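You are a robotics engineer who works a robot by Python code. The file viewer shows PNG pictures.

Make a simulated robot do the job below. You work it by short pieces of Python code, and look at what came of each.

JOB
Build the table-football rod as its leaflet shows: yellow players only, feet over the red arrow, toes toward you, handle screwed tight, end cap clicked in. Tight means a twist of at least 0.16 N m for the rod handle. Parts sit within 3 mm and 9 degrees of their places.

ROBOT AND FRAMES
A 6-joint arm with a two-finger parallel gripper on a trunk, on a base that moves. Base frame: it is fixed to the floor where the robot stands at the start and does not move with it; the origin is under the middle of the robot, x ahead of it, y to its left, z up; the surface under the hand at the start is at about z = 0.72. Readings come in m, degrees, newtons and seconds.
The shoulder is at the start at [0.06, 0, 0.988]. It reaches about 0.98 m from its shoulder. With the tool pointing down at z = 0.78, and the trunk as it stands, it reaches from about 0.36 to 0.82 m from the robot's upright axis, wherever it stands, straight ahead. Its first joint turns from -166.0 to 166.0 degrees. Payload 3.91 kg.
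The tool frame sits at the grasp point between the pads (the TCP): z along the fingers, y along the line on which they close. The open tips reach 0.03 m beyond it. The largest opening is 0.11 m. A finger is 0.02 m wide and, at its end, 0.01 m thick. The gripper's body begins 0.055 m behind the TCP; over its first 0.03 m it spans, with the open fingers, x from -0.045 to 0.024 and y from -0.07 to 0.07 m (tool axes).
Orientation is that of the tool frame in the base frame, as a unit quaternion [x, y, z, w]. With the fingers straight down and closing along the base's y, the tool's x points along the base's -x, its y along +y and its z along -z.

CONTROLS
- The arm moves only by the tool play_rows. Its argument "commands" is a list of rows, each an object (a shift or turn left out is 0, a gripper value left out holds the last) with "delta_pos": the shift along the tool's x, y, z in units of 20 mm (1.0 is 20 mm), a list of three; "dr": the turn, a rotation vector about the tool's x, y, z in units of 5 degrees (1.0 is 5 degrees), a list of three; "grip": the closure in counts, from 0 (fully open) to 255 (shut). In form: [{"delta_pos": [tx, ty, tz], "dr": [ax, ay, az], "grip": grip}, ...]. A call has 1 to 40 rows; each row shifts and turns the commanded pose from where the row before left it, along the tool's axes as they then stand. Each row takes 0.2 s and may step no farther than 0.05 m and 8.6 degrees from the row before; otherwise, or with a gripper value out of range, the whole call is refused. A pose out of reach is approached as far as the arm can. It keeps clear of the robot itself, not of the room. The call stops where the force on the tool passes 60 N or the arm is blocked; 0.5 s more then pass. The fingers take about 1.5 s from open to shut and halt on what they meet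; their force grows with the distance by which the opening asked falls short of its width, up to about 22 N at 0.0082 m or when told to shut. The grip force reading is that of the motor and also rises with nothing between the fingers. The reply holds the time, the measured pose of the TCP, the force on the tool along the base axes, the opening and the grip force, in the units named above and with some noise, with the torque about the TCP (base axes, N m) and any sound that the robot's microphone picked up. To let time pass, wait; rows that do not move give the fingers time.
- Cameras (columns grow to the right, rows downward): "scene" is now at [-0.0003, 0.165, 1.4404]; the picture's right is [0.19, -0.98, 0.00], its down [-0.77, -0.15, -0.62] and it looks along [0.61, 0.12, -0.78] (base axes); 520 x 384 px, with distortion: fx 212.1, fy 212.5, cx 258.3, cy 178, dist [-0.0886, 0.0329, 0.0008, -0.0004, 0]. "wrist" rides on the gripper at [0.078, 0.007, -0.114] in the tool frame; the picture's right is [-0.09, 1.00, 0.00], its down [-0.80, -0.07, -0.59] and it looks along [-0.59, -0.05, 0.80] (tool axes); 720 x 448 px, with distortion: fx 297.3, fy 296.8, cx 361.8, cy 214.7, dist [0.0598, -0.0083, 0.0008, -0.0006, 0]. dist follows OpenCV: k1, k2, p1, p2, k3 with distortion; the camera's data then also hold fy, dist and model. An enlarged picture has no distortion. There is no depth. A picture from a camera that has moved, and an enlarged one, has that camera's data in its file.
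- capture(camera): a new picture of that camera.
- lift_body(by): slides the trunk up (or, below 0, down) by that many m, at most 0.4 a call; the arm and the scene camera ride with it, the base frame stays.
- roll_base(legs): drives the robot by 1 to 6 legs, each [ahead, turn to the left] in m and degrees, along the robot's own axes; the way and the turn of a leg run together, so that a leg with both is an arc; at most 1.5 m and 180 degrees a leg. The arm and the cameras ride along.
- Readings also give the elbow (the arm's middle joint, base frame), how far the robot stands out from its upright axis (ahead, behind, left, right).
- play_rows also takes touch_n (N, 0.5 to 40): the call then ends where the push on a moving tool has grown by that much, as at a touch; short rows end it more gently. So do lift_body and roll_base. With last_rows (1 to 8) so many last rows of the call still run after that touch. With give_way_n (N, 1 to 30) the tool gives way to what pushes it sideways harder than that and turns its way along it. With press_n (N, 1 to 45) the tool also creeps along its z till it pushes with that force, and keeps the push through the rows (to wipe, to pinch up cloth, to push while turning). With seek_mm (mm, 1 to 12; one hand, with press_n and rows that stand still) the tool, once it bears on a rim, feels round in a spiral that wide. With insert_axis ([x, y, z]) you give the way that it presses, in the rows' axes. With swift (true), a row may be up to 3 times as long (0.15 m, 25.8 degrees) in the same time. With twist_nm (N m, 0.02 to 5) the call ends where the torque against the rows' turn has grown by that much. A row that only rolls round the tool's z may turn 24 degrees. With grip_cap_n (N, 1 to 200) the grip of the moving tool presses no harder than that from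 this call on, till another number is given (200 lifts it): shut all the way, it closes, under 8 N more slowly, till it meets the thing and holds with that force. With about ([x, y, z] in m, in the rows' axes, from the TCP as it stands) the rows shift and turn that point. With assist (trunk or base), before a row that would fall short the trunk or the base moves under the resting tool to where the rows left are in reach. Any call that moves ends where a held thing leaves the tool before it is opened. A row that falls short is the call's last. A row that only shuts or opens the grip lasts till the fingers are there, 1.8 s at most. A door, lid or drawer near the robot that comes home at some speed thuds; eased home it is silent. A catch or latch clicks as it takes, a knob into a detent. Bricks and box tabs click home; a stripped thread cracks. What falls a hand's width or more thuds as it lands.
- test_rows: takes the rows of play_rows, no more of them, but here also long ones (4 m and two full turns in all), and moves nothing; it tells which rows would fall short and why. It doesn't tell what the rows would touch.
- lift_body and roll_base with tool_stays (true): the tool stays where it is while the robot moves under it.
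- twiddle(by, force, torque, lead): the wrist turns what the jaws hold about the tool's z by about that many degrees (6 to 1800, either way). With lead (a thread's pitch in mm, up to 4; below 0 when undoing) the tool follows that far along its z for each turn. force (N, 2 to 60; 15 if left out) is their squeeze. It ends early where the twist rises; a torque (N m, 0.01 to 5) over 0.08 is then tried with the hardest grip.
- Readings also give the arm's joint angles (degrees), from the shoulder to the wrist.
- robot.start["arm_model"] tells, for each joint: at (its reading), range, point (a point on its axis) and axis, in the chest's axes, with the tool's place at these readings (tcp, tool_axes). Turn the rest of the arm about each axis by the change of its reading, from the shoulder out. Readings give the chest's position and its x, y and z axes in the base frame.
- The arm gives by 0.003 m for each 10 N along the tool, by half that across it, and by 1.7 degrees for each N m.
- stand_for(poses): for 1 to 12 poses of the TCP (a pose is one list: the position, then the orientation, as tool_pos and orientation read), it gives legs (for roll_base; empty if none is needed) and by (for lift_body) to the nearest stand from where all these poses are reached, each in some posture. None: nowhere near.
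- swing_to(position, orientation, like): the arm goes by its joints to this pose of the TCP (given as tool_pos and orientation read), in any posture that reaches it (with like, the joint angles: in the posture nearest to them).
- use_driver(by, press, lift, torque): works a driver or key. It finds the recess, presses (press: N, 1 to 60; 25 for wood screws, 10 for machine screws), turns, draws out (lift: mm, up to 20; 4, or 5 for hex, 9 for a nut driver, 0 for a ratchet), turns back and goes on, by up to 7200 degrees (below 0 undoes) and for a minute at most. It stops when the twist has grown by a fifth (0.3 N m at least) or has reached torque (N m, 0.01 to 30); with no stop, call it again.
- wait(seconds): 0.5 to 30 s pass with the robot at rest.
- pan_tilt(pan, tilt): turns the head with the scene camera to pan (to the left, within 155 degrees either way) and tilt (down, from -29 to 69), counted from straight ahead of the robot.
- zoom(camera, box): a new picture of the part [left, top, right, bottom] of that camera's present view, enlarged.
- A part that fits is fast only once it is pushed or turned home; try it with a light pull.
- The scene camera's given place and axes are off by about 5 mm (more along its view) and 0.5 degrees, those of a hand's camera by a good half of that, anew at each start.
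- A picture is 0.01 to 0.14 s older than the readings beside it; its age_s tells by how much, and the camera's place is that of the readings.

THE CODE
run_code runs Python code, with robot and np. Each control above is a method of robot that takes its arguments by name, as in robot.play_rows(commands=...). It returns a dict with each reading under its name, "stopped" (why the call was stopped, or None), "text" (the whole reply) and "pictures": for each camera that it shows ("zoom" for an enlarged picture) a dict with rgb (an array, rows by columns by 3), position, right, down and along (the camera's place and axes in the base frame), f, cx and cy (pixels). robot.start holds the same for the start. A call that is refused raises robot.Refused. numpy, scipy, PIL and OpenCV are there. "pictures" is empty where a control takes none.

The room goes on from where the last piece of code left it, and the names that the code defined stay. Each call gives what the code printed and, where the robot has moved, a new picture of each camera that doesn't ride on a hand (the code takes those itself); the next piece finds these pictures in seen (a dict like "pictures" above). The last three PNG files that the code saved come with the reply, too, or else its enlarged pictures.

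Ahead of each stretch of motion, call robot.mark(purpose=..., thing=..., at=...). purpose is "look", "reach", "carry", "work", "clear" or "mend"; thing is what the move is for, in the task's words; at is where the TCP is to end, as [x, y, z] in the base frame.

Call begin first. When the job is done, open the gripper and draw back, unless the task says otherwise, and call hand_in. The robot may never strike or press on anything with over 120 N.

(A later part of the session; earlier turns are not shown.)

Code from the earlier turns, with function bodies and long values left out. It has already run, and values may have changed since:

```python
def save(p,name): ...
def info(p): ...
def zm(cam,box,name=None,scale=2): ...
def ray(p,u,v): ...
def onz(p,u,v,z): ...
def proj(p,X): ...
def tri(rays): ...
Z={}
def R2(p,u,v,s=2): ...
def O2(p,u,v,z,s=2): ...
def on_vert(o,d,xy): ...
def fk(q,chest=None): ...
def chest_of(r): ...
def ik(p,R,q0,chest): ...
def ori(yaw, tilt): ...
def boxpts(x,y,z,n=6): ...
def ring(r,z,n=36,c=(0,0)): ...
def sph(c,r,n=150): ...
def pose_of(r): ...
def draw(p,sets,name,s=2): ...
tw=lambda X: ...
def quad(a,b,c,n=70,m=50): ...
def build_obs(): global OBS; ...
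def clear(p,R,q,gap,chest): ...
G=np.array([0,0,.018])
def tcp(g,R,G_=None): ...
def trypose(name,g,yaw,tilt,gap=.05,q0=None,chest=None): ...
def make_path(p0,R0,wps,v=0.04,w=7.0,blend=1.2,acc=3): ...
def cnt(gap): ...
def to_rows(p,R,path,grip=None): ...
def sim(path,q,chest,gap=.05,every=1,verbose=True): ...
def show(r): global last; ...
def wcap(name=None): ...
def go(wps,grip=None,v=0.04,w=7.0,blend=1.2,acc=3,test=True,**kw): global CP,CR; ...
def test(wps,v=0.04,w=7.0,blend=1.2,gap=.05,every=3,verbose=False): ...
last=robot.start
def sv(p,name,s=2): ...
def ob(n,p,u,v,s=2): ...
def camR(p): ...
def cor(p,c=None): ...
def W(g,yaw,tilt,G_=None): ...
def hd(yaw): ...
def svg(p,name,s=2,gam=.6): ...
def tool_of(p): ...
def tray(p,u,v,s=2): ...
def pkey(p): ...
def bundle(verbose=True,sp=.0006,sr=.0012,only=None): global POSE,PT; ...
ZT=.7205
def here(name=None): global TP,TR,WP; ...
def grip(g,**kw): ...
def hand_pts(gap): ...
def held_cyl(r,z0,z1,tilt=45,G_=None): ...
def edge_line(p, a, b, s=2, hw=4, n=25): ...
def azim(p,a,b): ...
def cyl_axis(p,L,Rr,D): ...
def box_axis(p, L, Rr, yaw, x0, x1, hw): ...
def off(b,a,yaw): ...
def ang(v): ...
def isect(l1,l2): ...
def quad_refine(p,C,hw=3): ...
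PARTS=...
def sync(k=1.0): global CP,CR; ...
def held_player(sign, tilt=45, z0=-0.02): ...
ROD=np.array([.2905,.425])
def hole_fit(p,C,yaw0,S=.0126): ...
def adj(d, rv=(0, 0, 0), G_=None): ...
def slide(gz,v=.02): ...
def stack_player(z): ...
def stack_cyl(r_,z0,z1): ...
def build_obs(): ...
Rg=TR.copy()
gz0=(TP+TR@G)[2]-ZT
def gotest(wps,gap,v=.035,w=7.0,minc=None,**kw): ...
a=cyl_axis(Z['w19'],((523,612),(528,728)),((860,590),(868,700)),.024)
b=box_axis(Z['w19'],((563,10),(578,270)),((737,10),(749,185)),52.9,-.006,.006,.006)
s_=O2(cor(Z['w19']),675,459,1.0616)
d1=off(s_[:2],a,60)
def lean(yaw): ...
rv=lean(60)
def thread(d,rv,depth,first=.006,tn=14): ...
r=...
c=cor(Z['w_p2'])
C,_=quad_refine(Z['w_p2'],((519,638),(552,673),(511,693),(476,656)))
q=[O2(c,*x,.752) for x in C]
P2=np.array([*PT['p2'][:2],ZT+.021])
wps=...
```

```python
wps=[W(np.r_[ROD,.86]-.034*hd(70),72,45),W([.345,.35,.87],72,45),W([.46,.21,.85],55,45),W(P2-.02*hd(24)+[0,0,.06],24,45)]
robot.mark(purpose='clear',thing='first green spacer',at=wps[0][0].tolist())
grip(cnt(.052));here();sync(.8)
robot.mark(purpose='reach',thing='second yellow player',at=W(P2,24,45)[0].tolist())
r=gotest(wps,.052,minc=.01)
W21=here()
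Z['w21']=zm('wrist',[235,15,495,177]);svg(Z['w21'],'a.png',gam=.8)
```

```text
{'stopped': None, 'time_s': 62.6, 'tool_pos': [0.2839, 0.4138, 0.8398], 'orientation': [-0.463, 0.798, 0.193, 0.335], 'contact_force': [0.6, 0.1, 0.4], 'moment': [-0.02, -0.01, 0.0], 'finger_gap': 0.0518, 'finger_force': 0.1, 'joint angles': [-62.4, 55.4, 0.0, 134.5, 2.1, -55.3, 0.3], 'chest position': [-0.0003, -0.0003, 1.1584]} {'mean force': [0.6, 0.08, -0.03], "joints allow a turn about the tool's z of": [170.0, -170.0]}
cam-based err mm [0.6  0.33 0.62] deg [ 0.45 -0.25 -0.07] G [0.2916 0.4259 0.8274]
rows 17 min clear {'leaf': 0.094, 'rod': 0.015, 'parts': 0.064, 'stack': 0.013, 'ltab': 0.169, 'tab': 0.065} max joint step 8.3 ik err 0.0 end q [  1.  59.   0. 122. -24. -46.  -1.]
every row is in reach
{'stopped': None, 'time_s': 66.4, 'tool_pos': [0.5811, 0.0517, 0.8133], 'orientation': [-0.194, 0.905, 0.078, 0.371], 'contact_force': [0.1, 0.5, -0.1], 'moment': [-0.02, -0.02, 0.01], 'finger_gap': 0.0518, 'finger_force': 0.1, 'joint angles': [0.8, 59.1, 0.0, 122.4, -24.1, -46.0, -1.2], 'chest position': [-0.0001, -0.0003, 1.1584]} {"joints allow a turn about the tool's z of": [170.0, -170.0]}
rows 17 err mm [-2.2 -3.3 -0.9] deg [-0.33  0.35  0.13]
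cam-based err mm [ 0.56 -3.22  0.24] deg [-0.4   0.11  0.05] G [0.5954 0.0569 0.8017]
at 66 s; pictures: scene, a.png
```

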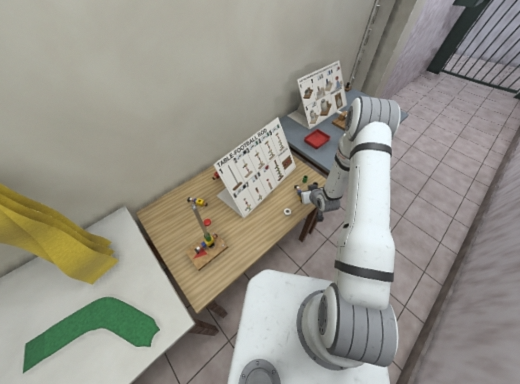

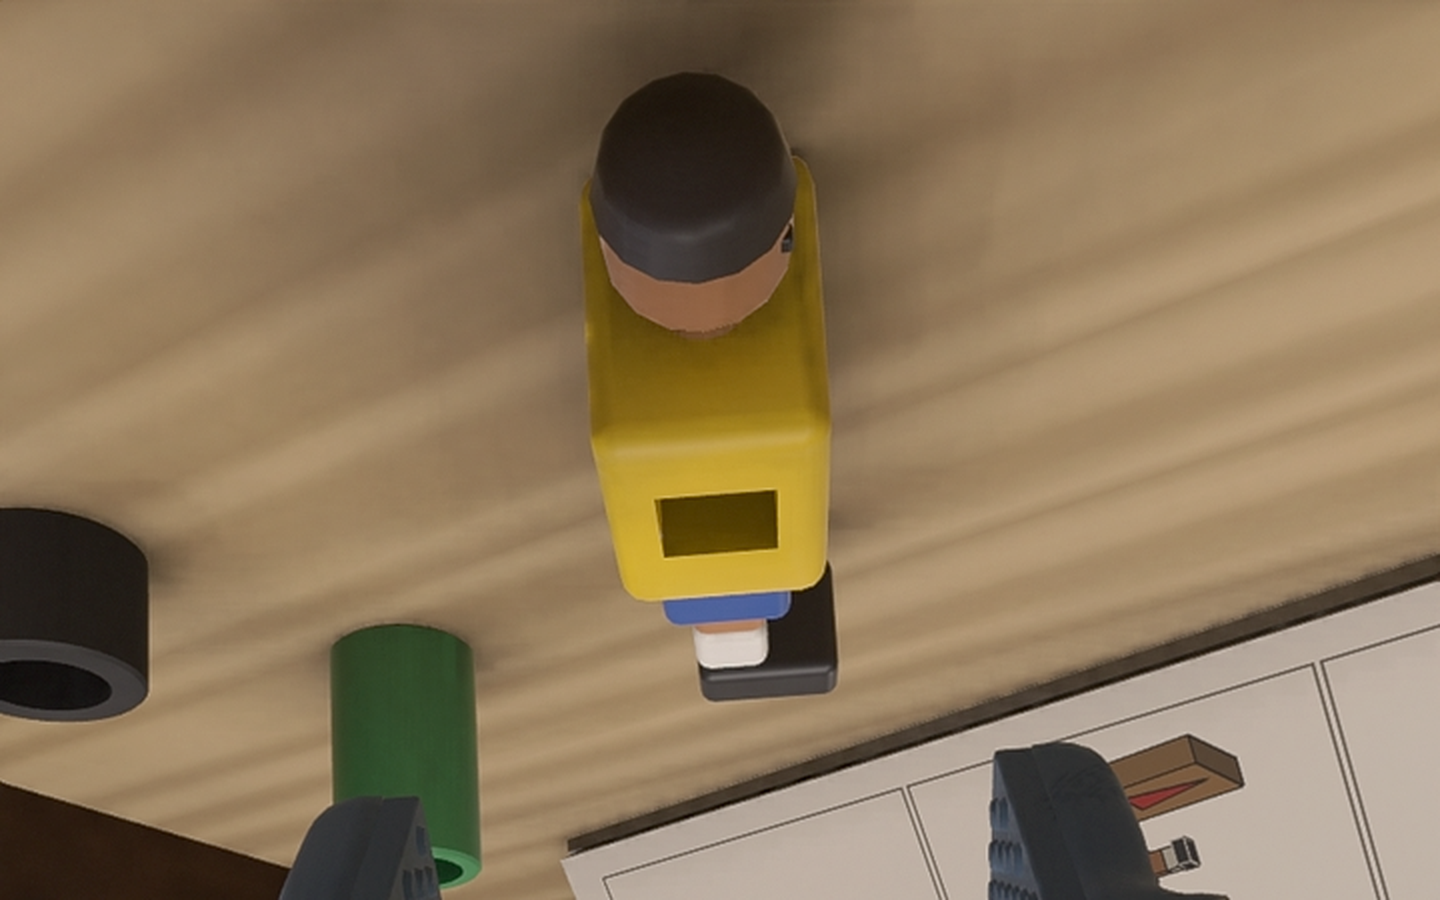

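```python
C0=((654,499),(777,489),(778,548),(664,558))
C,cc=quad_refine(Z['w21'],C0);ob('p2',Z['w21'],*cc);ob('g89',Z['w21'],1317,662)
bundle(only=['p2'])
c=cor(Z['w21']);q=np.array([O2(c,*x,.752) for x in C]);print(q.mean(0),[np.linalg.norm(q[i]-q[i-1]).round(5) for i in range(4)],ang(q[3]-q[0]),ang(q[2]-q[1]),ang(q[1]-q[0])-90,ang(q[2]-q[3])-90)
ys=[]
for l in (((594,465),(620,575)),((829,450),(826,560))):
    A,B=edge_line(Z['w21'],*l);A=O2(c,*A,.75);B=O2(c,*B,.75);ys.append(ang(B-A))
print(ys);hole_fit(Z['w21'],C0,24)
y2=float(np.mean(ys));assert abs(y2-24)<4
P2=np.array([*q.mean(0)[:2],ZT+.021]);sync(.8)
r=go([W(P2-.003*hd(y2)+[0,0,.025],y2,45),W(P2,y2,45)],v=.02)
W22=here()
Z['w22']=zm('wrist',[265,100,465,225]);svg(Z['w22'],'a.png',gam=.8)
```

```text
wrist [-0.0016 -0.      0.0016 -0.0026  0.0017 -0.0021] +- [0.0003 0.0005 0.0005 0.001  0.0013 0.001 ]
scene [-0.0014  0.0002 -0.0009  0.006   0.0021  0.0039]
rms mm 0.4048436388962292 cost 87.23670325298802 dof 162
p2 [0.6136 0.0679 0.7515] +- [0.8 0.5 0.7] ['s0.2', 's0.5', 'w0.2', 'w0.7', 'w0.1', 'w0.1']
[0.6132 0.0673 0.752 ] [np.float64(0.01273), np.float64(0.01271), np.float64(0.0126), np.float64(0.01261)] 24.111462240355504 23.655081909879165 23.65337868092935 24.229479845219558
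[23.759736542513785, 24.00955270886012]
hole [ 0.6124  0.067   0.7524 23.8945] res px 0.13
{'stopped': None, 'time_s': 68.0, 'tool_pos': [0.6018, 0.0642, 0.7554], 'orientation': [-0.193, 0.904, 0.082, 0.372], 'contact_force': [0.5, 0.3, -0.4], 'moment': [-0.02, 0.01, -0.03], 'finger_gap': 0.0518, 'finger_force': 0.2, 'joint angles': [-0.6, 68.1, 0.0, 113.9, -22.9, -46.7, -0.9], 'chest position': [-0.0001, -0.0003, 1.1584]} {"joints allow a turn about the tool's z of": [170.0, -170.0]}
rows 6 err mm [0.3 2.  1.2] deg [0.16 0.3  0.33]
cam-based err mm [1.15 3.6  0.79] deg [0.15 0.25 0.27] G [0.6142 0.071  0.7423]
at 68 s; pictures: scene, a.png
```

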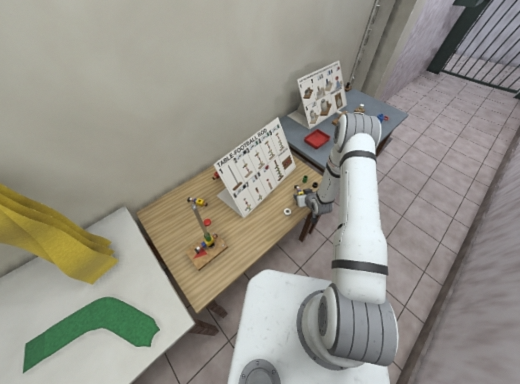

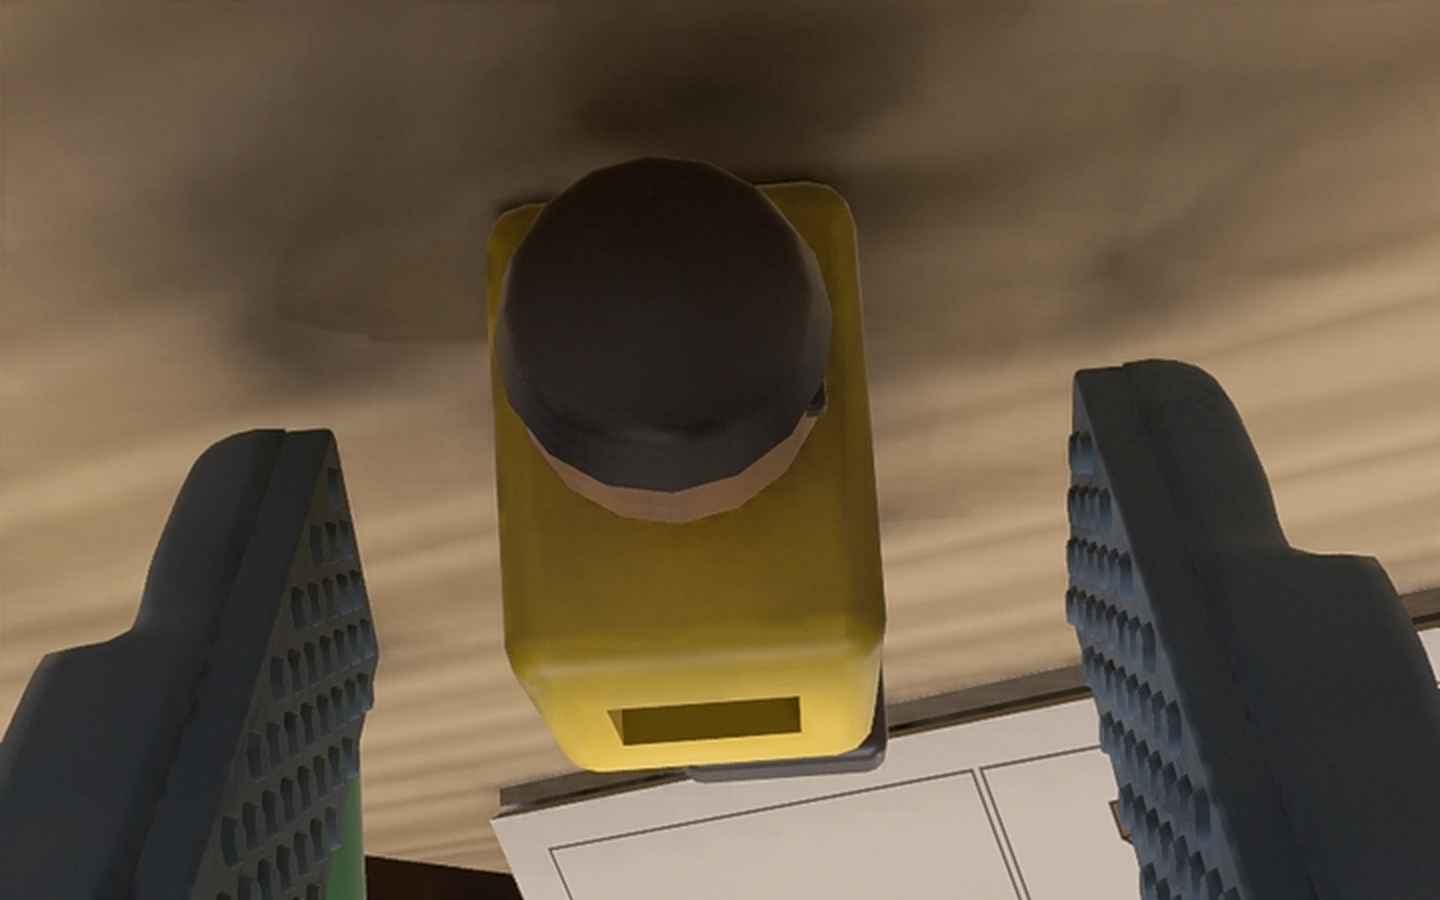

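```python
h0=hole_fit(Z['w22'],((607,711),(800,696),(801,731),(624,745)),24,.0127)
grip(255);here();Rg=TR.copy();gz0=(TP+TR@G)[2]-ZT;print(gz0)
Z['w23']=zm('wrist',[265,100,465,225]);svg(Z['w23'],'b.png',gam=.8)
HELD=np.zeros((0,3))
for z in (1.09,.95,.86): trypose('rod head',[*ROD,z],142.9,45,.052,q0=[-43,40,0,110,-130,-60,40],chest=chest_of(last))
HELD=held_player(1,z0=-.022)
sync(.5)
wps=[W(P2+[0,0,.07],y2+4,45),W([.48,.22,1.0],85,45),W([.37,.35,1.118],125,45),W([*ROD,1.112],142.9,45),W([*ROD,1.094],142.9,45)]
robot.mark(purpose='carry',thing='second yellow player',at=W([*ROD,.86],142.9,45)[0].tolist())
r=gotest(wps,.024)
W24=here()
Z['w24']=zm('wrist',[235,55,495,217]);svg(Z['w24'],'a.png',gam=.8)
```

```text
hole [ 0.6126  0.0695  0.7516 24.1542] res px 0.29
{'stopped': None, 'time_s': 69.0, 'tool_pos': [0.6016, 0.0641, 0.7559], 'orientation': [-0.193, 0.904, 0.081, 0.372], 'contact_force': [0.0, 0.2, 0.0], 'moment': [0.0, 0.01, -0.01], 'finger_gap': 0.0237, 'finger_force': 21.7, 'joint angles': [-0.7, 68.0, 0.0, 114.0, -22.9, -46.6, -0.9], 'chest position': [-0.0002, -0.0004, 1.1584]} {'mean force': [0.05, 0.03, 0.15], "joints allow a turn about the tool's z of": [170.0, -170.0]}
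cam-based err mm [-0.99  2.74  0.87] deg [0.05 0.22 0.22] G [0.6121 0.0701 0.7423]
0.02183280815946642
rod head 142.9 45 [ -43.   27.    0.  112. -129.  -63.   47.] 0.0 {'leaf': 0.196, 'rod': 0.021, 'parts': 0.341, 'stack': 0.237, 'ltab': 0.341, 'tab': 0.354}
rod head 142.9 45 [ -43.   42.    0.  113. -120.  -54.   31.] 0.0 {'leaf': 0.124, 'rod': 0.011, 'parts': 0.205, 'stack': 0.097, 'ltab': 0.239, 'tab': 0.214}
rod head 142.9 45 [ -43.   54.    0.  110. -114.  -50.   21.] 0.0 {'leaf': 0.08, 'rod': 0.011, 'parts': 0.122, 'stack': 0.016, 'ltab': 0.197, 'tab': 0.124}
rows 22 min clear {'leaf': 0.064, 'rod': 0.003, 'parts': 0.033, 'stack': 0.232, 'ltab': 0.305, 'tab': 0.011} max joint step 9.0 ik err 0.0 end q [ -43.   26.    0.  112. -129.  -64.   47.]
every row is in reach
{'stopped': None, 'time_s': 73.8, 'tool_pos': [0.3016, 0.4159, 1.1077], 'orientation': [0.876, -0.293, -0.362, -0.122], 'contact_force': [0.6, -0.4, 0.4], 'moment': [0.01, -0.03, -0.02], 'finger_gap': 0.0237, 'finger_force': 21.7, 'joint angles': [-42.8, 25.7, 0.0, 112.2, -129.2, -63.7, 47.3], 'chest position': [-0.0002, -0.0003, 1.1584]} {"joints allow a turn about the tool's z of": [120.0, -220.0]}
rows 22 err mm [ 0.9 -1.4  1. ] deg [ 0.04 -0.11  0.07]
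cam-based err mm [ 0.33  0.93 -0.45] deg [-0.03 -0.12 -0.21] G [0.2909 0.426  1.0935]
at 74 s; pictures: scene, b.png, a.png
```

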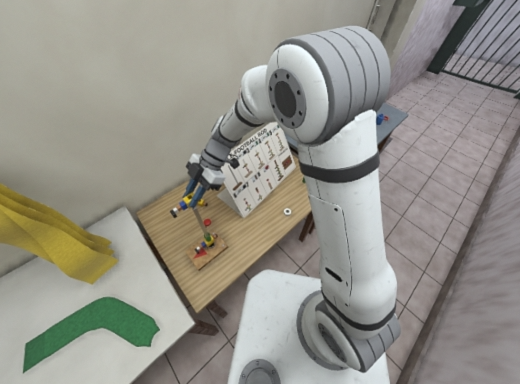

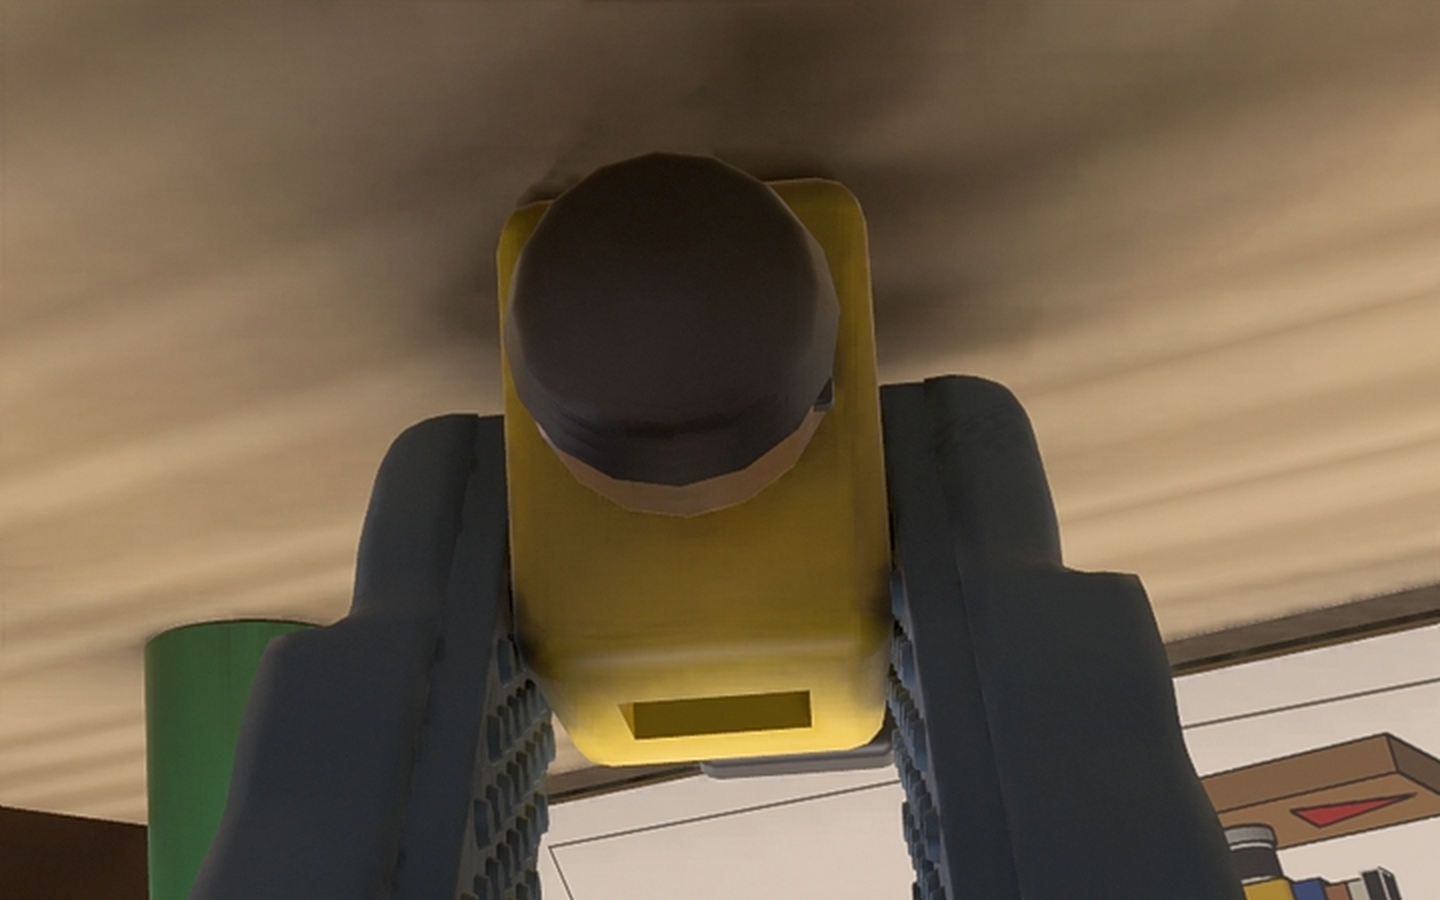

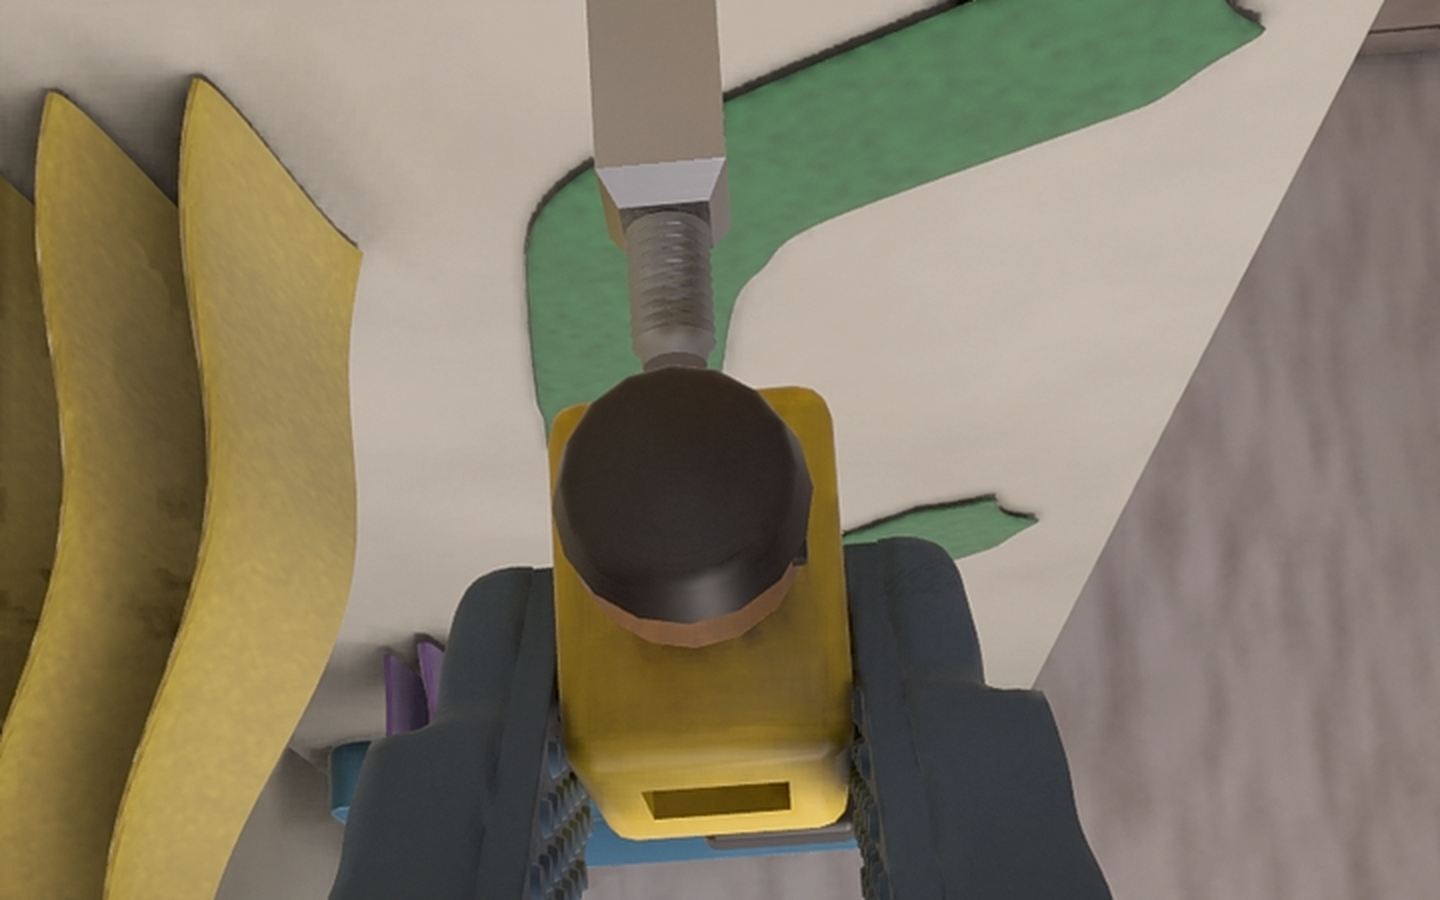

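```python
h=hole_fit(Z['w24'],((640,793),(790,782),(791,810),(653,820)),143,.0127)
h1=hole_fit(Z['w23'],((616,705),(810,690),(812,726),(634,739)),24,.0127);t1,R1=tool_of(Z['w23']);h1=TP+TR@R1.T@(h1[:3]-t1);print(h1)
b=box_axis(Z['w24'],((586,8),(594,150)),((717,8),(722,90)),52.9,-.006,.006,.006)
A,B=edge_line(Z['w24'],(605,168),(715,158));s_=O2(cor(Z['w24']),*((A+B)/2),1.0448)+.006*hd(142.9);print(s_)
d=off(b,h[:2],142.9);d1=off(s_[:2],h1[:2],142.9);d2=off(ROD+[.0001,.0005],h1[:2],142.9)
rv=lean(142.9)
print('torso edges',azim(Z['w24'],(548,440),(553,560)),azim(Z['w24'],(832,420),(841,525)))
```

```text
hole [  0.2921   0.4249   1.1024 143.0533] res px 0.17
hole [ 0.6104  0.0694  0.7512 24.558 ] res px 0.38
[0.2923 0.4247 1.1024]
box [0.2918 0.4272] dist 0.1472 az 139.944 edge lean -0.03 0.1
[0.2936 0.4255 1.0448]
offset fwd 1.64 left -1.60 mm
offset fwd -0.59 left -1.45 mm
offset fwd 1.81 left 0.42 mm
part lean fwd,left deg -0.06 0.18 tool yaw -217.3124217755012
torso edges (np.float64(2.3590922979707134), np.float64(0.08175540654408811)) (np.float64(2.5394151893651915), np.float64(0.04138451869680741))
at 74 s; pictures: none, as the robot has not moved
```

```python
d=.0013*hd(142.9)-.00155*hd(232.9)
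r=thread(d,rv*.5,.056)
if not r['stopped']:
    r=slide(.838+gz0+.0015)
W25=here()
Z['w25']=zm('wrist',[185,25,545,250]);svg(Z['w25'],'a.png',gam=.8)
zm('scene',[165,195,251,259],'c.png');
```

```text
{'stopped': None, 'time_s': 76.6, 'tool_pos': [0.3008, 0.4177, 1.0519], 'orientation': [0.876, -0.294, -0.362, -0.122], 'contact_force': [-0.6, -0.6, -0.7], 'moment': [-0.02, 0.01, 0.01], 'finger_gap': 0.0237, 'finger_force': 22.3, 'joint angles': [-43.0, 31.8, 0.0, 113.3, -126.0, -59.2, 40.9], 'chest position': [-0.0003, -0.0003, 1.1583]} {"joints allow a turn about the tool's z of": [130.0, -210.0]}
rows 12 err mm [ 0.2 -1.7  1.2] deg [ 0.09 -0.12 -0.03]
cam-based err mm [ 0.21  0.08 -0.39] deg [ 0.05 -0.05 -0.1 ] G [0.2906 0.4271 1.0376]
every row is in reach
{'stopped': None, 'time_s': 79.3, 'tool_pos': [0.3006, 0.4193, 0.8758], 'orientation': [0.876, -0.294, -0.362, -0.122], 'contact_force': [-2.3, -0.8, 5.1], 'moment': [-0.04, 0.04, 0.02], 'finger_gap': 0.0237, 'finger_force': 21.7, 'joint angles': [-42.9, 53.6, 0.0, 109.9, -114.5, -49.8, 21.4], 'chest position': [-0.0007, -0.0005, 1.1584]} {"joints allow a turn about the tool's z of": [150.0, -190.0]}
rows 11 err mm [0.2 0.1 1.9] deg [ 0.09 -0.12 -0.03]
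cam-based err mm [0.62 0.88 1.29] deg [ 0.23 -0.06 -0.15] G [0.2909 0.4279 0.8625]
at 79 s; pictures: scene, a.png, c.png
```

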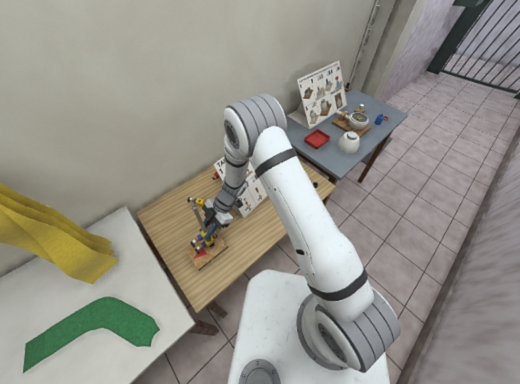

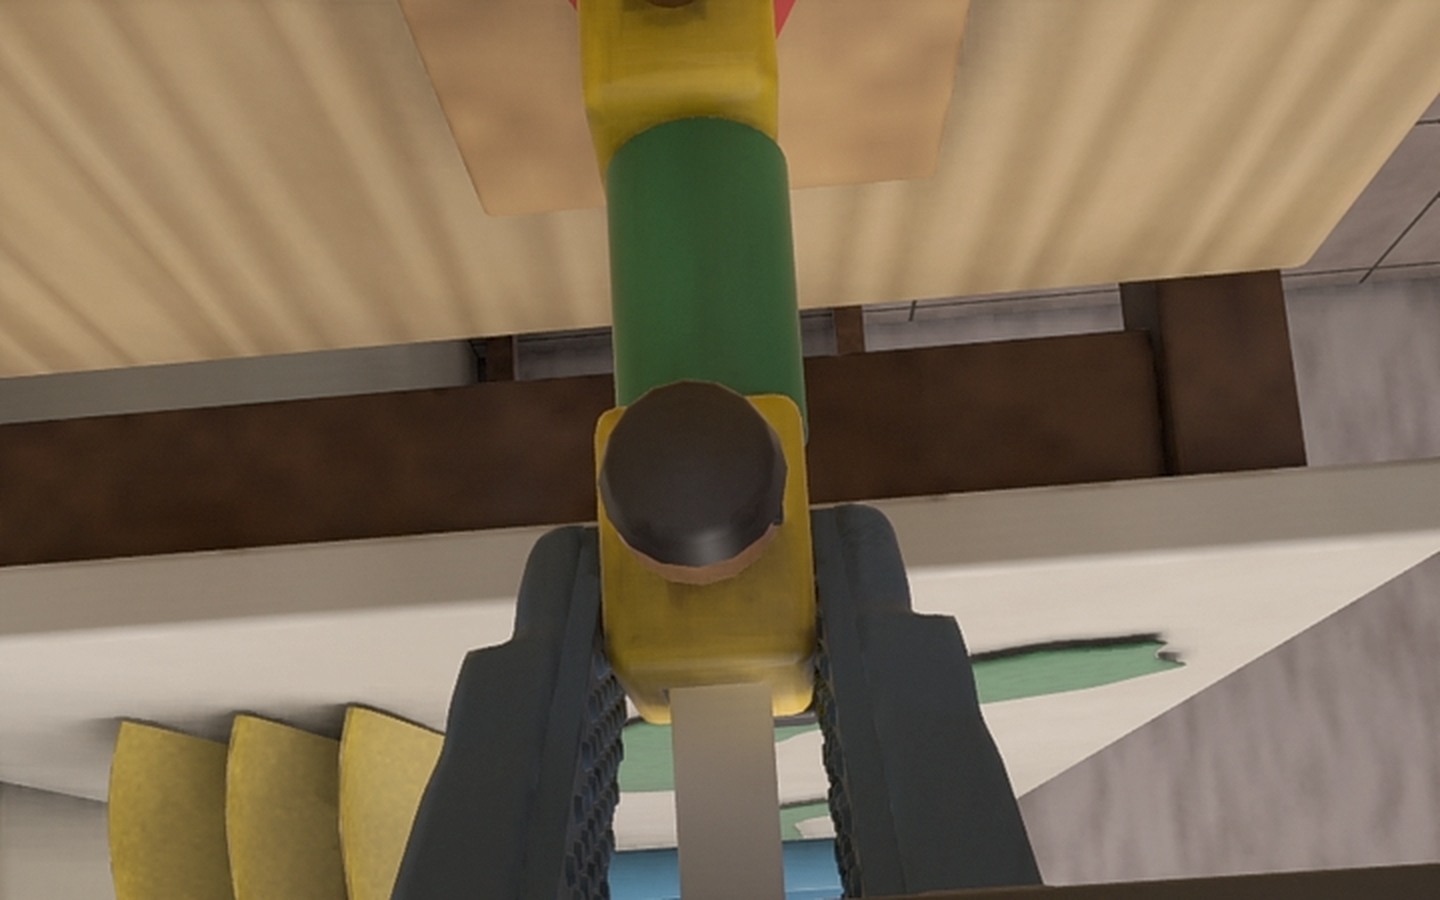

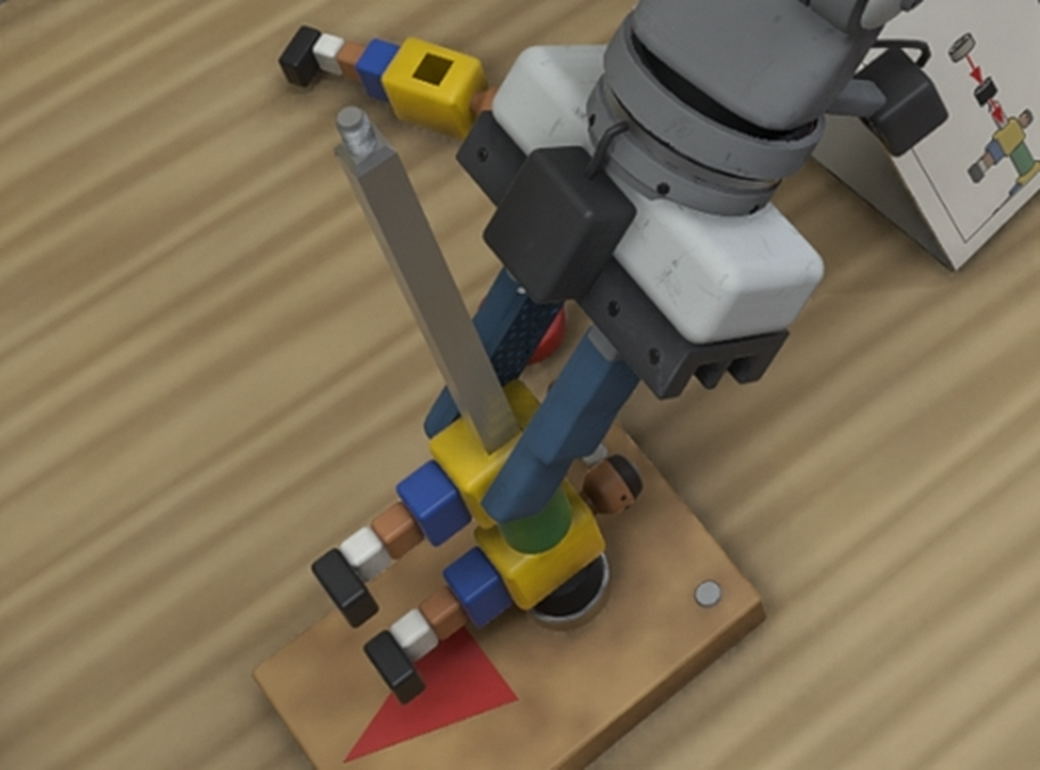

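```python
PARTS.pop('g2');stack_player(.84);build_obs();HELD=np.zeros((0,3))
G2=np.array([*PT['g2'][:2],ZT+.024])
wps=[W(np.r_[ROD,.905]-.04*hd(140),138,45),W([.37,.34,.92],122,45),W([.55,.15,.87],80,45),W(G2-.02*hd(50)+[0,0,.06],50,45)]
robot.mark(purpose='clear',thing='second yellow player',at=wps[0][0].tolist())
grip(cnt(.05));here();sync(.8)
robot.mark(purpose='reach',thing='second green spacer',at=W(G2,50,45)[0].tolist())
r=gotest(wps,.05,minc=.01)
W26=here()
Z['w26']=zm('wrist',[235,15,495,177]);svg(Z['w26'],'a.png',gam=.8)
```

```text
{'stopped': None, 'time_s': 80.8, 'tool_pos': [0.3008, 0.4194, 0.8756], 'orientation': [0.877, -0.294, -0.361, -0.121], 'contact_force': [-0.5, 0.7, 0.1], 'moment': [0.02, -0.03, 0.02], 'finger_gap': 0.0495, 'finger_force': 0.2, 'joint angles': [-43.0, 53.6, 0.0, 109.9, -114.5, -49.8, 21.4], 'chest position': [-0.0002, -0.0003, 1.1584]} {'mean force': [0.08, -0.18, 0.5], "joints allow a turn about the tool's z of": [150.0, -190.0]}
cam-based err mm [0.75 0.98 1.07] deg [ 0.19 -0.09 -0.17] G [0.2911 0.428  0.8623]
rows 20 min clear {'leaf': 0.086, 'rod': 0.015, 'parts': 0.055, 'stack': 0.007, 'ltab': 0.205, 'tab': 0.068} max joint step 4.2 ik err 0.0 end q [  8.  65.   0.  92. -83. -37.  32.]
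every row is in reach
{'stopped': None, 'time_s': 85.4, 'tool_pos': [0.7034, 0.0307, 0.8168], 'orientation': [-0.392, 0.837, 0.163, 0.345], 'contact_force': [1.1, -0.2, 0.8], 'moment': [0.0, -0.01, 0.0], 'finger_gap': 0.0495, 'finger_force': 0.1, 'joint angles': [8.2, 65.6, 0.0, 91.9, -83.8, -37.3, 33.0], 'chest position': [-0.0001, -0.0004, 1.1584]} {"joints allow a turn about the tool's z of": [140.0, -200.0]}
rows 20 err mm [ 1.5  0.1 -0.4] deg [-0.02  0.19  0.25]
cam-based err mm [ 1.69  2.42 -0.48] deg [0.03 0.21 0.33] G [0.7116 0.0429 0.804 ]
at 85 s; pictures: scene, a.png
```

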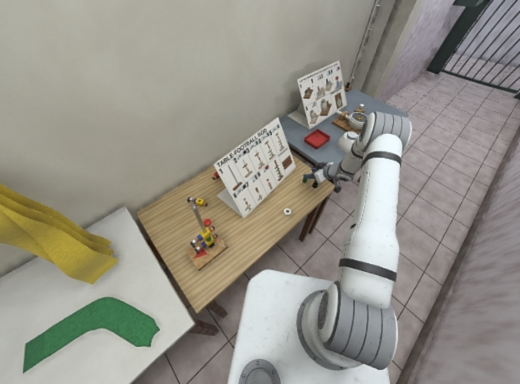

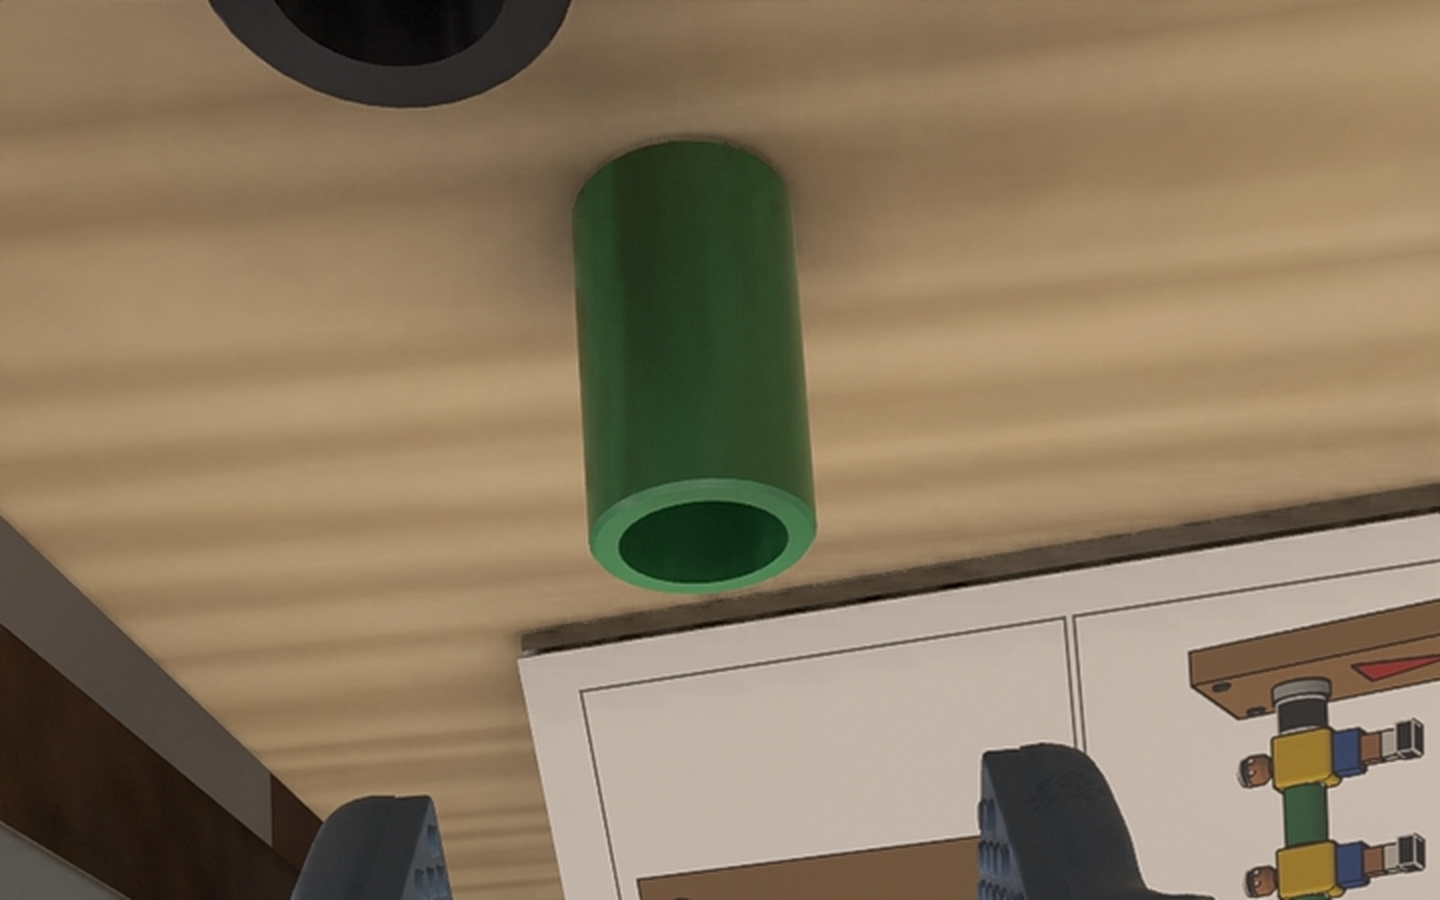

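```python
X=O2(cor(Z['w26']),703.5,542.5,.7575);print(X,PT['g2'])
G2=np.array([*X[:2],ZT+.024]);sync(.6)
wps=[W(G2-.003*hd(50)+[0,0,.025],50,45),W(G2,50,45)];test(wps)
r=go(wps,v=.02)
W27=here()
Z['w27']=zm('wrist',[235,85,495,247]);svg(Z['w27'],'a.png',gam=.8)
```

```text
[0.7225 0.0576 0.7575] [0.7229 0.0557 0.757 ]
rows 4 min clear {'leaf': 0.068, 'rod': 0.47, 'parts': 0.024, 'stack': 0.461, 'ltab': 0.694, 'tab': 0.008} max joint step 2.8 ik err 0.0 end q [  6.  74.   0.  85. -80. -37.  30.]
every row is in reach
{'stopped': None, 'time_s': 87.0, 'tool_pos': [0.7149, 0.0487, 0.7581], 'orientation': [-0.39, 0.836, 0.161, 0.35], 'contact_force': [0.4, 0.0, -0.4], 'moment': [0.01, 0.0, 0.02], 'finger_gap': 0.0495, 'finger_force': 0.1, 'joint angles': [6.4, 73.8, 0.0, 85.0, -79.2, -36.9, 29.9], 'chest position': [-0.0002, -0.0004, 1.1584]} {"joints allow a turn about the tool's z of": [140.0, -200.0]}
rows 6 err mm [0.6 0.8 0.9] deg [ 0.11 -0.38 -0.07]
cam-based err mm [2.12 1.16 0.9 ] deg [ 0.05 -0.36 -0.12] G [0.7247 0.0588 0.7455]
at 87 s; pictures: scene, a.png
```

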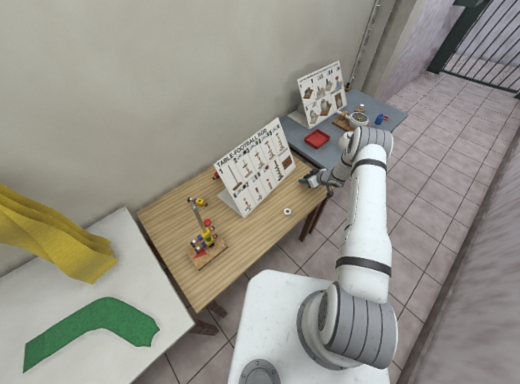

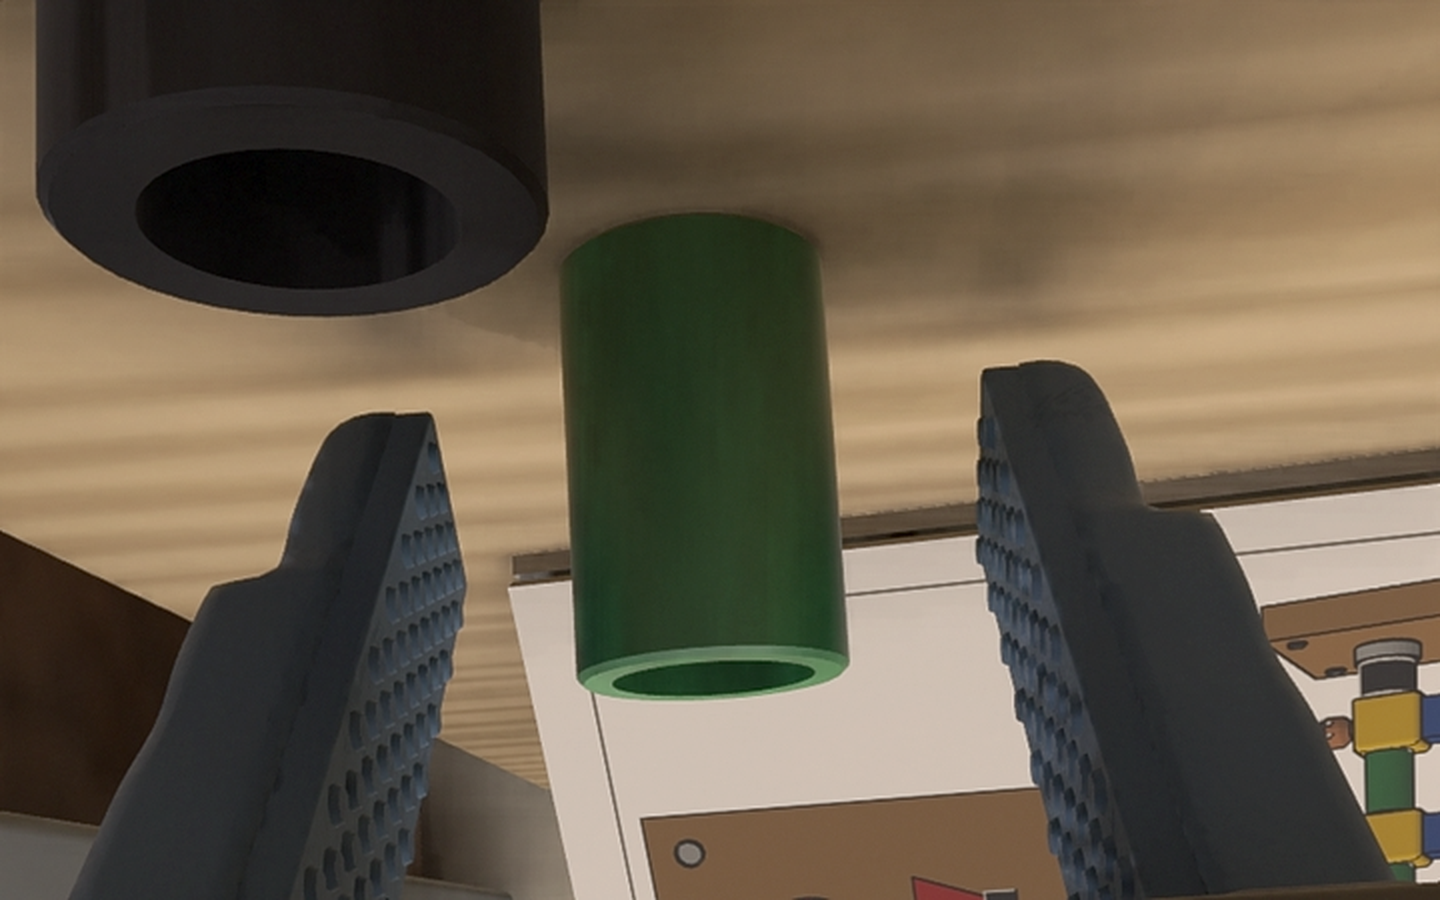

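```python
ob('b2',Z['w27'],297,219);ob('g2',Z['w27'],714,678);ob('g2',Z['w26'],703.5,542.5)
bundle(only=['p3','lfl','ltl','lbl','ltr','lfr','b2'])
LA=np.array([.4478,.3203,ZT+.003]);LB=np.array([.812,.108,ZT+.003]);LC=np.array([.5455,.4862,ZT+.002]);LT=np.array([.5258,.4506,.9843])+LB-LA
PARTS.pop('p3');build_obs()
c=cor(Z['w2_p3']);C,_=quad_refine(Z['w2_p3'],((794,348),(878,383),(830,482),(746,448)));q=[O2(c,*x,.752) for x in C];print(ang(q[1]-q[0]),ang(q[2]-q[3]),ang(q[0]-q[3])-90)
P3=np.array([*PT['p3'][:2],ZT+.021])
def detail(g,yaw,tilt,gap,q0,chest,G_=None):
    p,R=W(g,yaw,tilt,G_);q,e=ik(p,R,q0,chest);t=OBS['leaf'][0];_,J=fk(q,chest)
    parts=dict(body=boxpts((-.024,.024),(-.055,.055),(-.1,-.055),7),cam=sph((.087,.007,-.125),.02),neck=np.vstack([ring(.04,z) for z in (-.11,-.13,-.15,-.17)]))
    o={k:round(float(t.query(X@R.T+p)[0].min()),3) for k,X in parts.items()}
    o['wristctr']=round(float(t.query(J[5])[0]),3);o['fa_axis']=round(float(t.query(J[4]+np.linspace(-.3,1,40)[:,None]*(J[5]-J[4]))[0].min()),3)
    print(yaw,tilt,q.round(0),round(e,3),o,'wrist',J[5].round(3),'n',round(J[5]@hd(52.9),3))
for tilt in (0,20,30,35,40,45,50,55): detail(P3,80,tilt,.045,[-45,70,0,90,-60,-35,30],chest_of(last))
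for tilt in (35,40,45): detail(P3,-100,tilt,.045,[-60,80,0,40,30,100,170],chest_of(last));detail(P3,-100,tilt,.045,[-60,80,0,40,-150,-100,0],chest_of(last))
```

```text
wrist [-0.0017 -0.0001  0.0015 -0.0027  0.002  -0.0024] +- [0.0003 0.0005 0.0005 0.0009 0.0012 0.0009]
scene [-0.0011  0.0004 -0.0007  0.0062  0.0017  0.0036]
rms mm 0.4046623376223119 cost 92.39454760412258 dof 168
b2 [0.7014 0.0005 0.7398] +- [0.8 0.6 0.7] ['w0.4', 'w0.7', 's0.2', 'w0.0']
lbl [0.5452 0.4867 0.7228] +- [0.6 0.5 0.7] ['s1.1', 's1.5', 's0.2', 's0.3', 'w0.2', 'w0.2', 'w0.1']
lfl [0.4488 0.3212 0.7251] +- [1.2 0.4 2.1] ['s0.3', 's0.8', 's1.7', 's0.2', 'w0.6']
lfr [0.8118 0.1094 0.7256] +- [2.2 1.1 2.3] ['s0.4', 's0.6', 'w0.2']
ltl [0.5254 0.4506 0.9846] +- [0.6 0.4 0.6] ['s0.1', 'w0.3', 'w0.1', 'w0.2']
ltr [0.89   0.238  0.9846] +- [2.7 1.1 1.2] ['w0.5', 's0.8']
p3 [0.4835 0.5467 0.7519] +- [0.5 0.5 0.8] ['s0.4', 's0.3', 'w0.1', 'w0.1']
80.71231723149394 80.7247461756317 80.71414321004747
80 0 [-52.  79.   0.  55.  -0.  46. -28.] 0.0 {'body': 0.097, 'cam': 0.049, 'neck': 0.08, 'wristctr': 0.107, 'fa_axis': 0.095} wrist [0.484 0.547 0.965] n 0.728
80 20 [ -49.   73.    0.   74. -146.  -18.  118.] 0.0 {'body': 0.081, 'cam': 0.028, 'neck': 0.037, 'wristctr': 0.059, 'fa_axis': 0.059} wrist [0.47  0.472 0.951] n 0.66
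80 30 [-47.  72.   0.  81. -95. -16.  66.] 0.0 {'body': 0.071, 'cam': 0.022, 'neck': 0.021, 'wristctr': 0.048, 'fa_axis': 0.048} wrist [0.464 0.437 0.935] n 0.628
80 35 [-46.  72.   0.  83. -74. -19.  45.] 0.0 {'body': 0.066, 'cam': 0.021, 'neck': 0.015, 'wristctr': 0.045, 'fa_axis': 0.045} wrist [0.461 0.421 0.924] n 0.614
80 40 [-46.  73.   0.  85. -61. -24.  31.] 0.0 {'body': 0.06, 'cam': 0.02, 'neck': 0.009, 'wristctr': 0.044, 'fa_axis': 0.044} wrist [0.459 0.406 0.912] n 0.6
80 45 [-45.  74.   0.  86. -54. -30.  23.] 0.0 {'body': 0.054, 'cam': 0.02, 'neck': 0.006, 'wristctr': 0.043, 'fa_axis': 0.043} wrist [0.456 0.391 0.899] n 0.587
80 50 [-44.  75.   0.  87. -49. -37.  18.] 0.0 {'body': 0.048, 'cam': 0.023, 'neck': 0.004, 'wristctr': 0.043, 'fa_axis': 0.043} wrist [0.454 0.379 0.885] n 0.576
80 55 [-43.  77.   0.  87. -46. -43.  14.] 0.0 {'body': 0.042, 'cam': 0.024, 'neck': 0.003, 'wristctr': 0.042, 'fa_axis': 0.042} wrist [0.452 0.367 0.869] n 0.565
-100 35 [-57. 100.   0.  11. -14.  86. 158.] 0.298 {'body': 0.118, 'cam': 0.209, 'neck': 0.173, 'wristctr': 0.183, 'fa_axis': 0.141} wrist [0.47  0.622 0.95 ] n 0.779
-100 35 [ -48.   99.    0.   14. -164.  -84.  -29.] 0.644 {'body': 0.118, 'cam': 0.209, 'neck': 0.173, 'wristctr': 0.114, 'fa_axis': 0.048} wrist [0.555 0.555 0.948] n 0.778
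-100 40 [-57. 100.   0.  11. -16.  86. 158.] 0.376 {'body': 0.12, 'cam': 0.209, 'neck': 0.178, 'wristctr': 0.189, 'fa_axis': 0.147} wrist [0.463 0.625 0.948] n 0.778
-100 40 [ -48.  100.    0.   13. -164.  -85.  -27.] 0.714 {'body': 0.12, 'cam': 0.209, 'neck': 0.178, 'wristctr': 0.115, 'fa_axis': 0.048} wrist [0.555 0.555 0.947] n 0.778
-100 45 [-58. 101.   0.  11. -17.  87. 158.] 0.453 {'body': 0.122, 'cam': 0.209, 'neck': 0.179, 'wristctr': 0.194, 'fa_axis': 0.153} wrist [0.457 0.628 0.945] n 0.777
-100 45 [ -48.  100.    0.   12. -164.  -86.  -26.] 0.786 {'body': 0.122, 'cam': 0.209, 'neck': 0.179, 'wristctr': 0.115, 'fa_axis': 0.049} wrist [0.554 0.556 0.947] n 0.777
at 87 s; pictures: none, as the robot has not moved
```

```python
grip(255);here();Rg=TR.copy();gz0=(TP+TR@G)[2]-ZT;print(gz0)
HELD=held_cyl(.012,-.025,.012)
sync(.5)
wps=[W(G2+[0,0,.07],50,45),W([.50,.23,.99],55,45),W([.35,.37,1.12],58,45),W([*ROD,1.114],60,45),W([*ROD,1.097],60,45)]
robot.mark(purpose='carry',thing='second green spacer',at=W([*ROD,.897],60,45)[0].tolist())
r=gotest(wps,.024,v=.038)
W28=here()
Z['w28']=zm('wrist',[265,55,465,180]);svg(Z['w28'],'a.png',gam=.8)
```

```text
{'stopped': None, 'time_s': 87.9, 'tool_pos': [0.7151, 0.0495, 0.7575], 'orientation': [-0.39, 0.836, 0.161, 0.35], 'contact_force': [0.4, 0.5, 0.8], 'moment': [0.0, -0.02, 0.02], 'finger_gap': 0.0231, 'finger_force': 22.1, 'joint angles': [6.4, 73.9, 0.0, 84.8, -79.3, -36.8, 30.0], 'chest position': [-0.0002, -0.0004, 1.1584]} {'mean force': [0.0, 0.38, 0.16], "joints allow a turn about the tool's z of": [140.0, -200.0]}
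cam-based err mm [0.66 0.92 0.38] deg [ 0.1  -0.3  -0.16] G [0.7232 0.0586 0.7449]
0.024438611844567526
rows 22 min clear {'leaf': 0.074, 'rod': 0.004, 'parts': 0.032, 'stack': 0.2, 'ltab': 0.333, 'tab': 0.011} max joint step 20.2 ik err 0.0 end q [-62.   9.   0. 139.   7. -13.  -5.]
every row is in reach
{'stopped': None, 'time_s': 92.7, 'tool_pos': [0.2831, 0.4133, 1.1104], 'orientation': [-0.462, 0.8, 0.189, 0.332], 'contact_force': [0.2, 0.5, -0.3], 'moment': [-0.01, 0.03, 0.02], 'finger_gap': 0.023, 'finger_force': 21.9, 'joint angles': [-62.4, 8.6, 0.0, 139.3, 8.4, -13.0, -6.6], 'chest position': [-0.0003, -0.0002, 1.1584]} {"joints allow a turn about the tool's z of": [180.0, -170.0]}
rows 22 err mm [-1.  -0.7  0.7] deg [-0.18 -0.18 -0.09]
cam-based err mm [ 1.85  1.33 -0.07] deg [-0.01 -0.1  -0.25] G [0.2924 0.4263 1.0969]
at 93 s; pictures: scene, a.png
```

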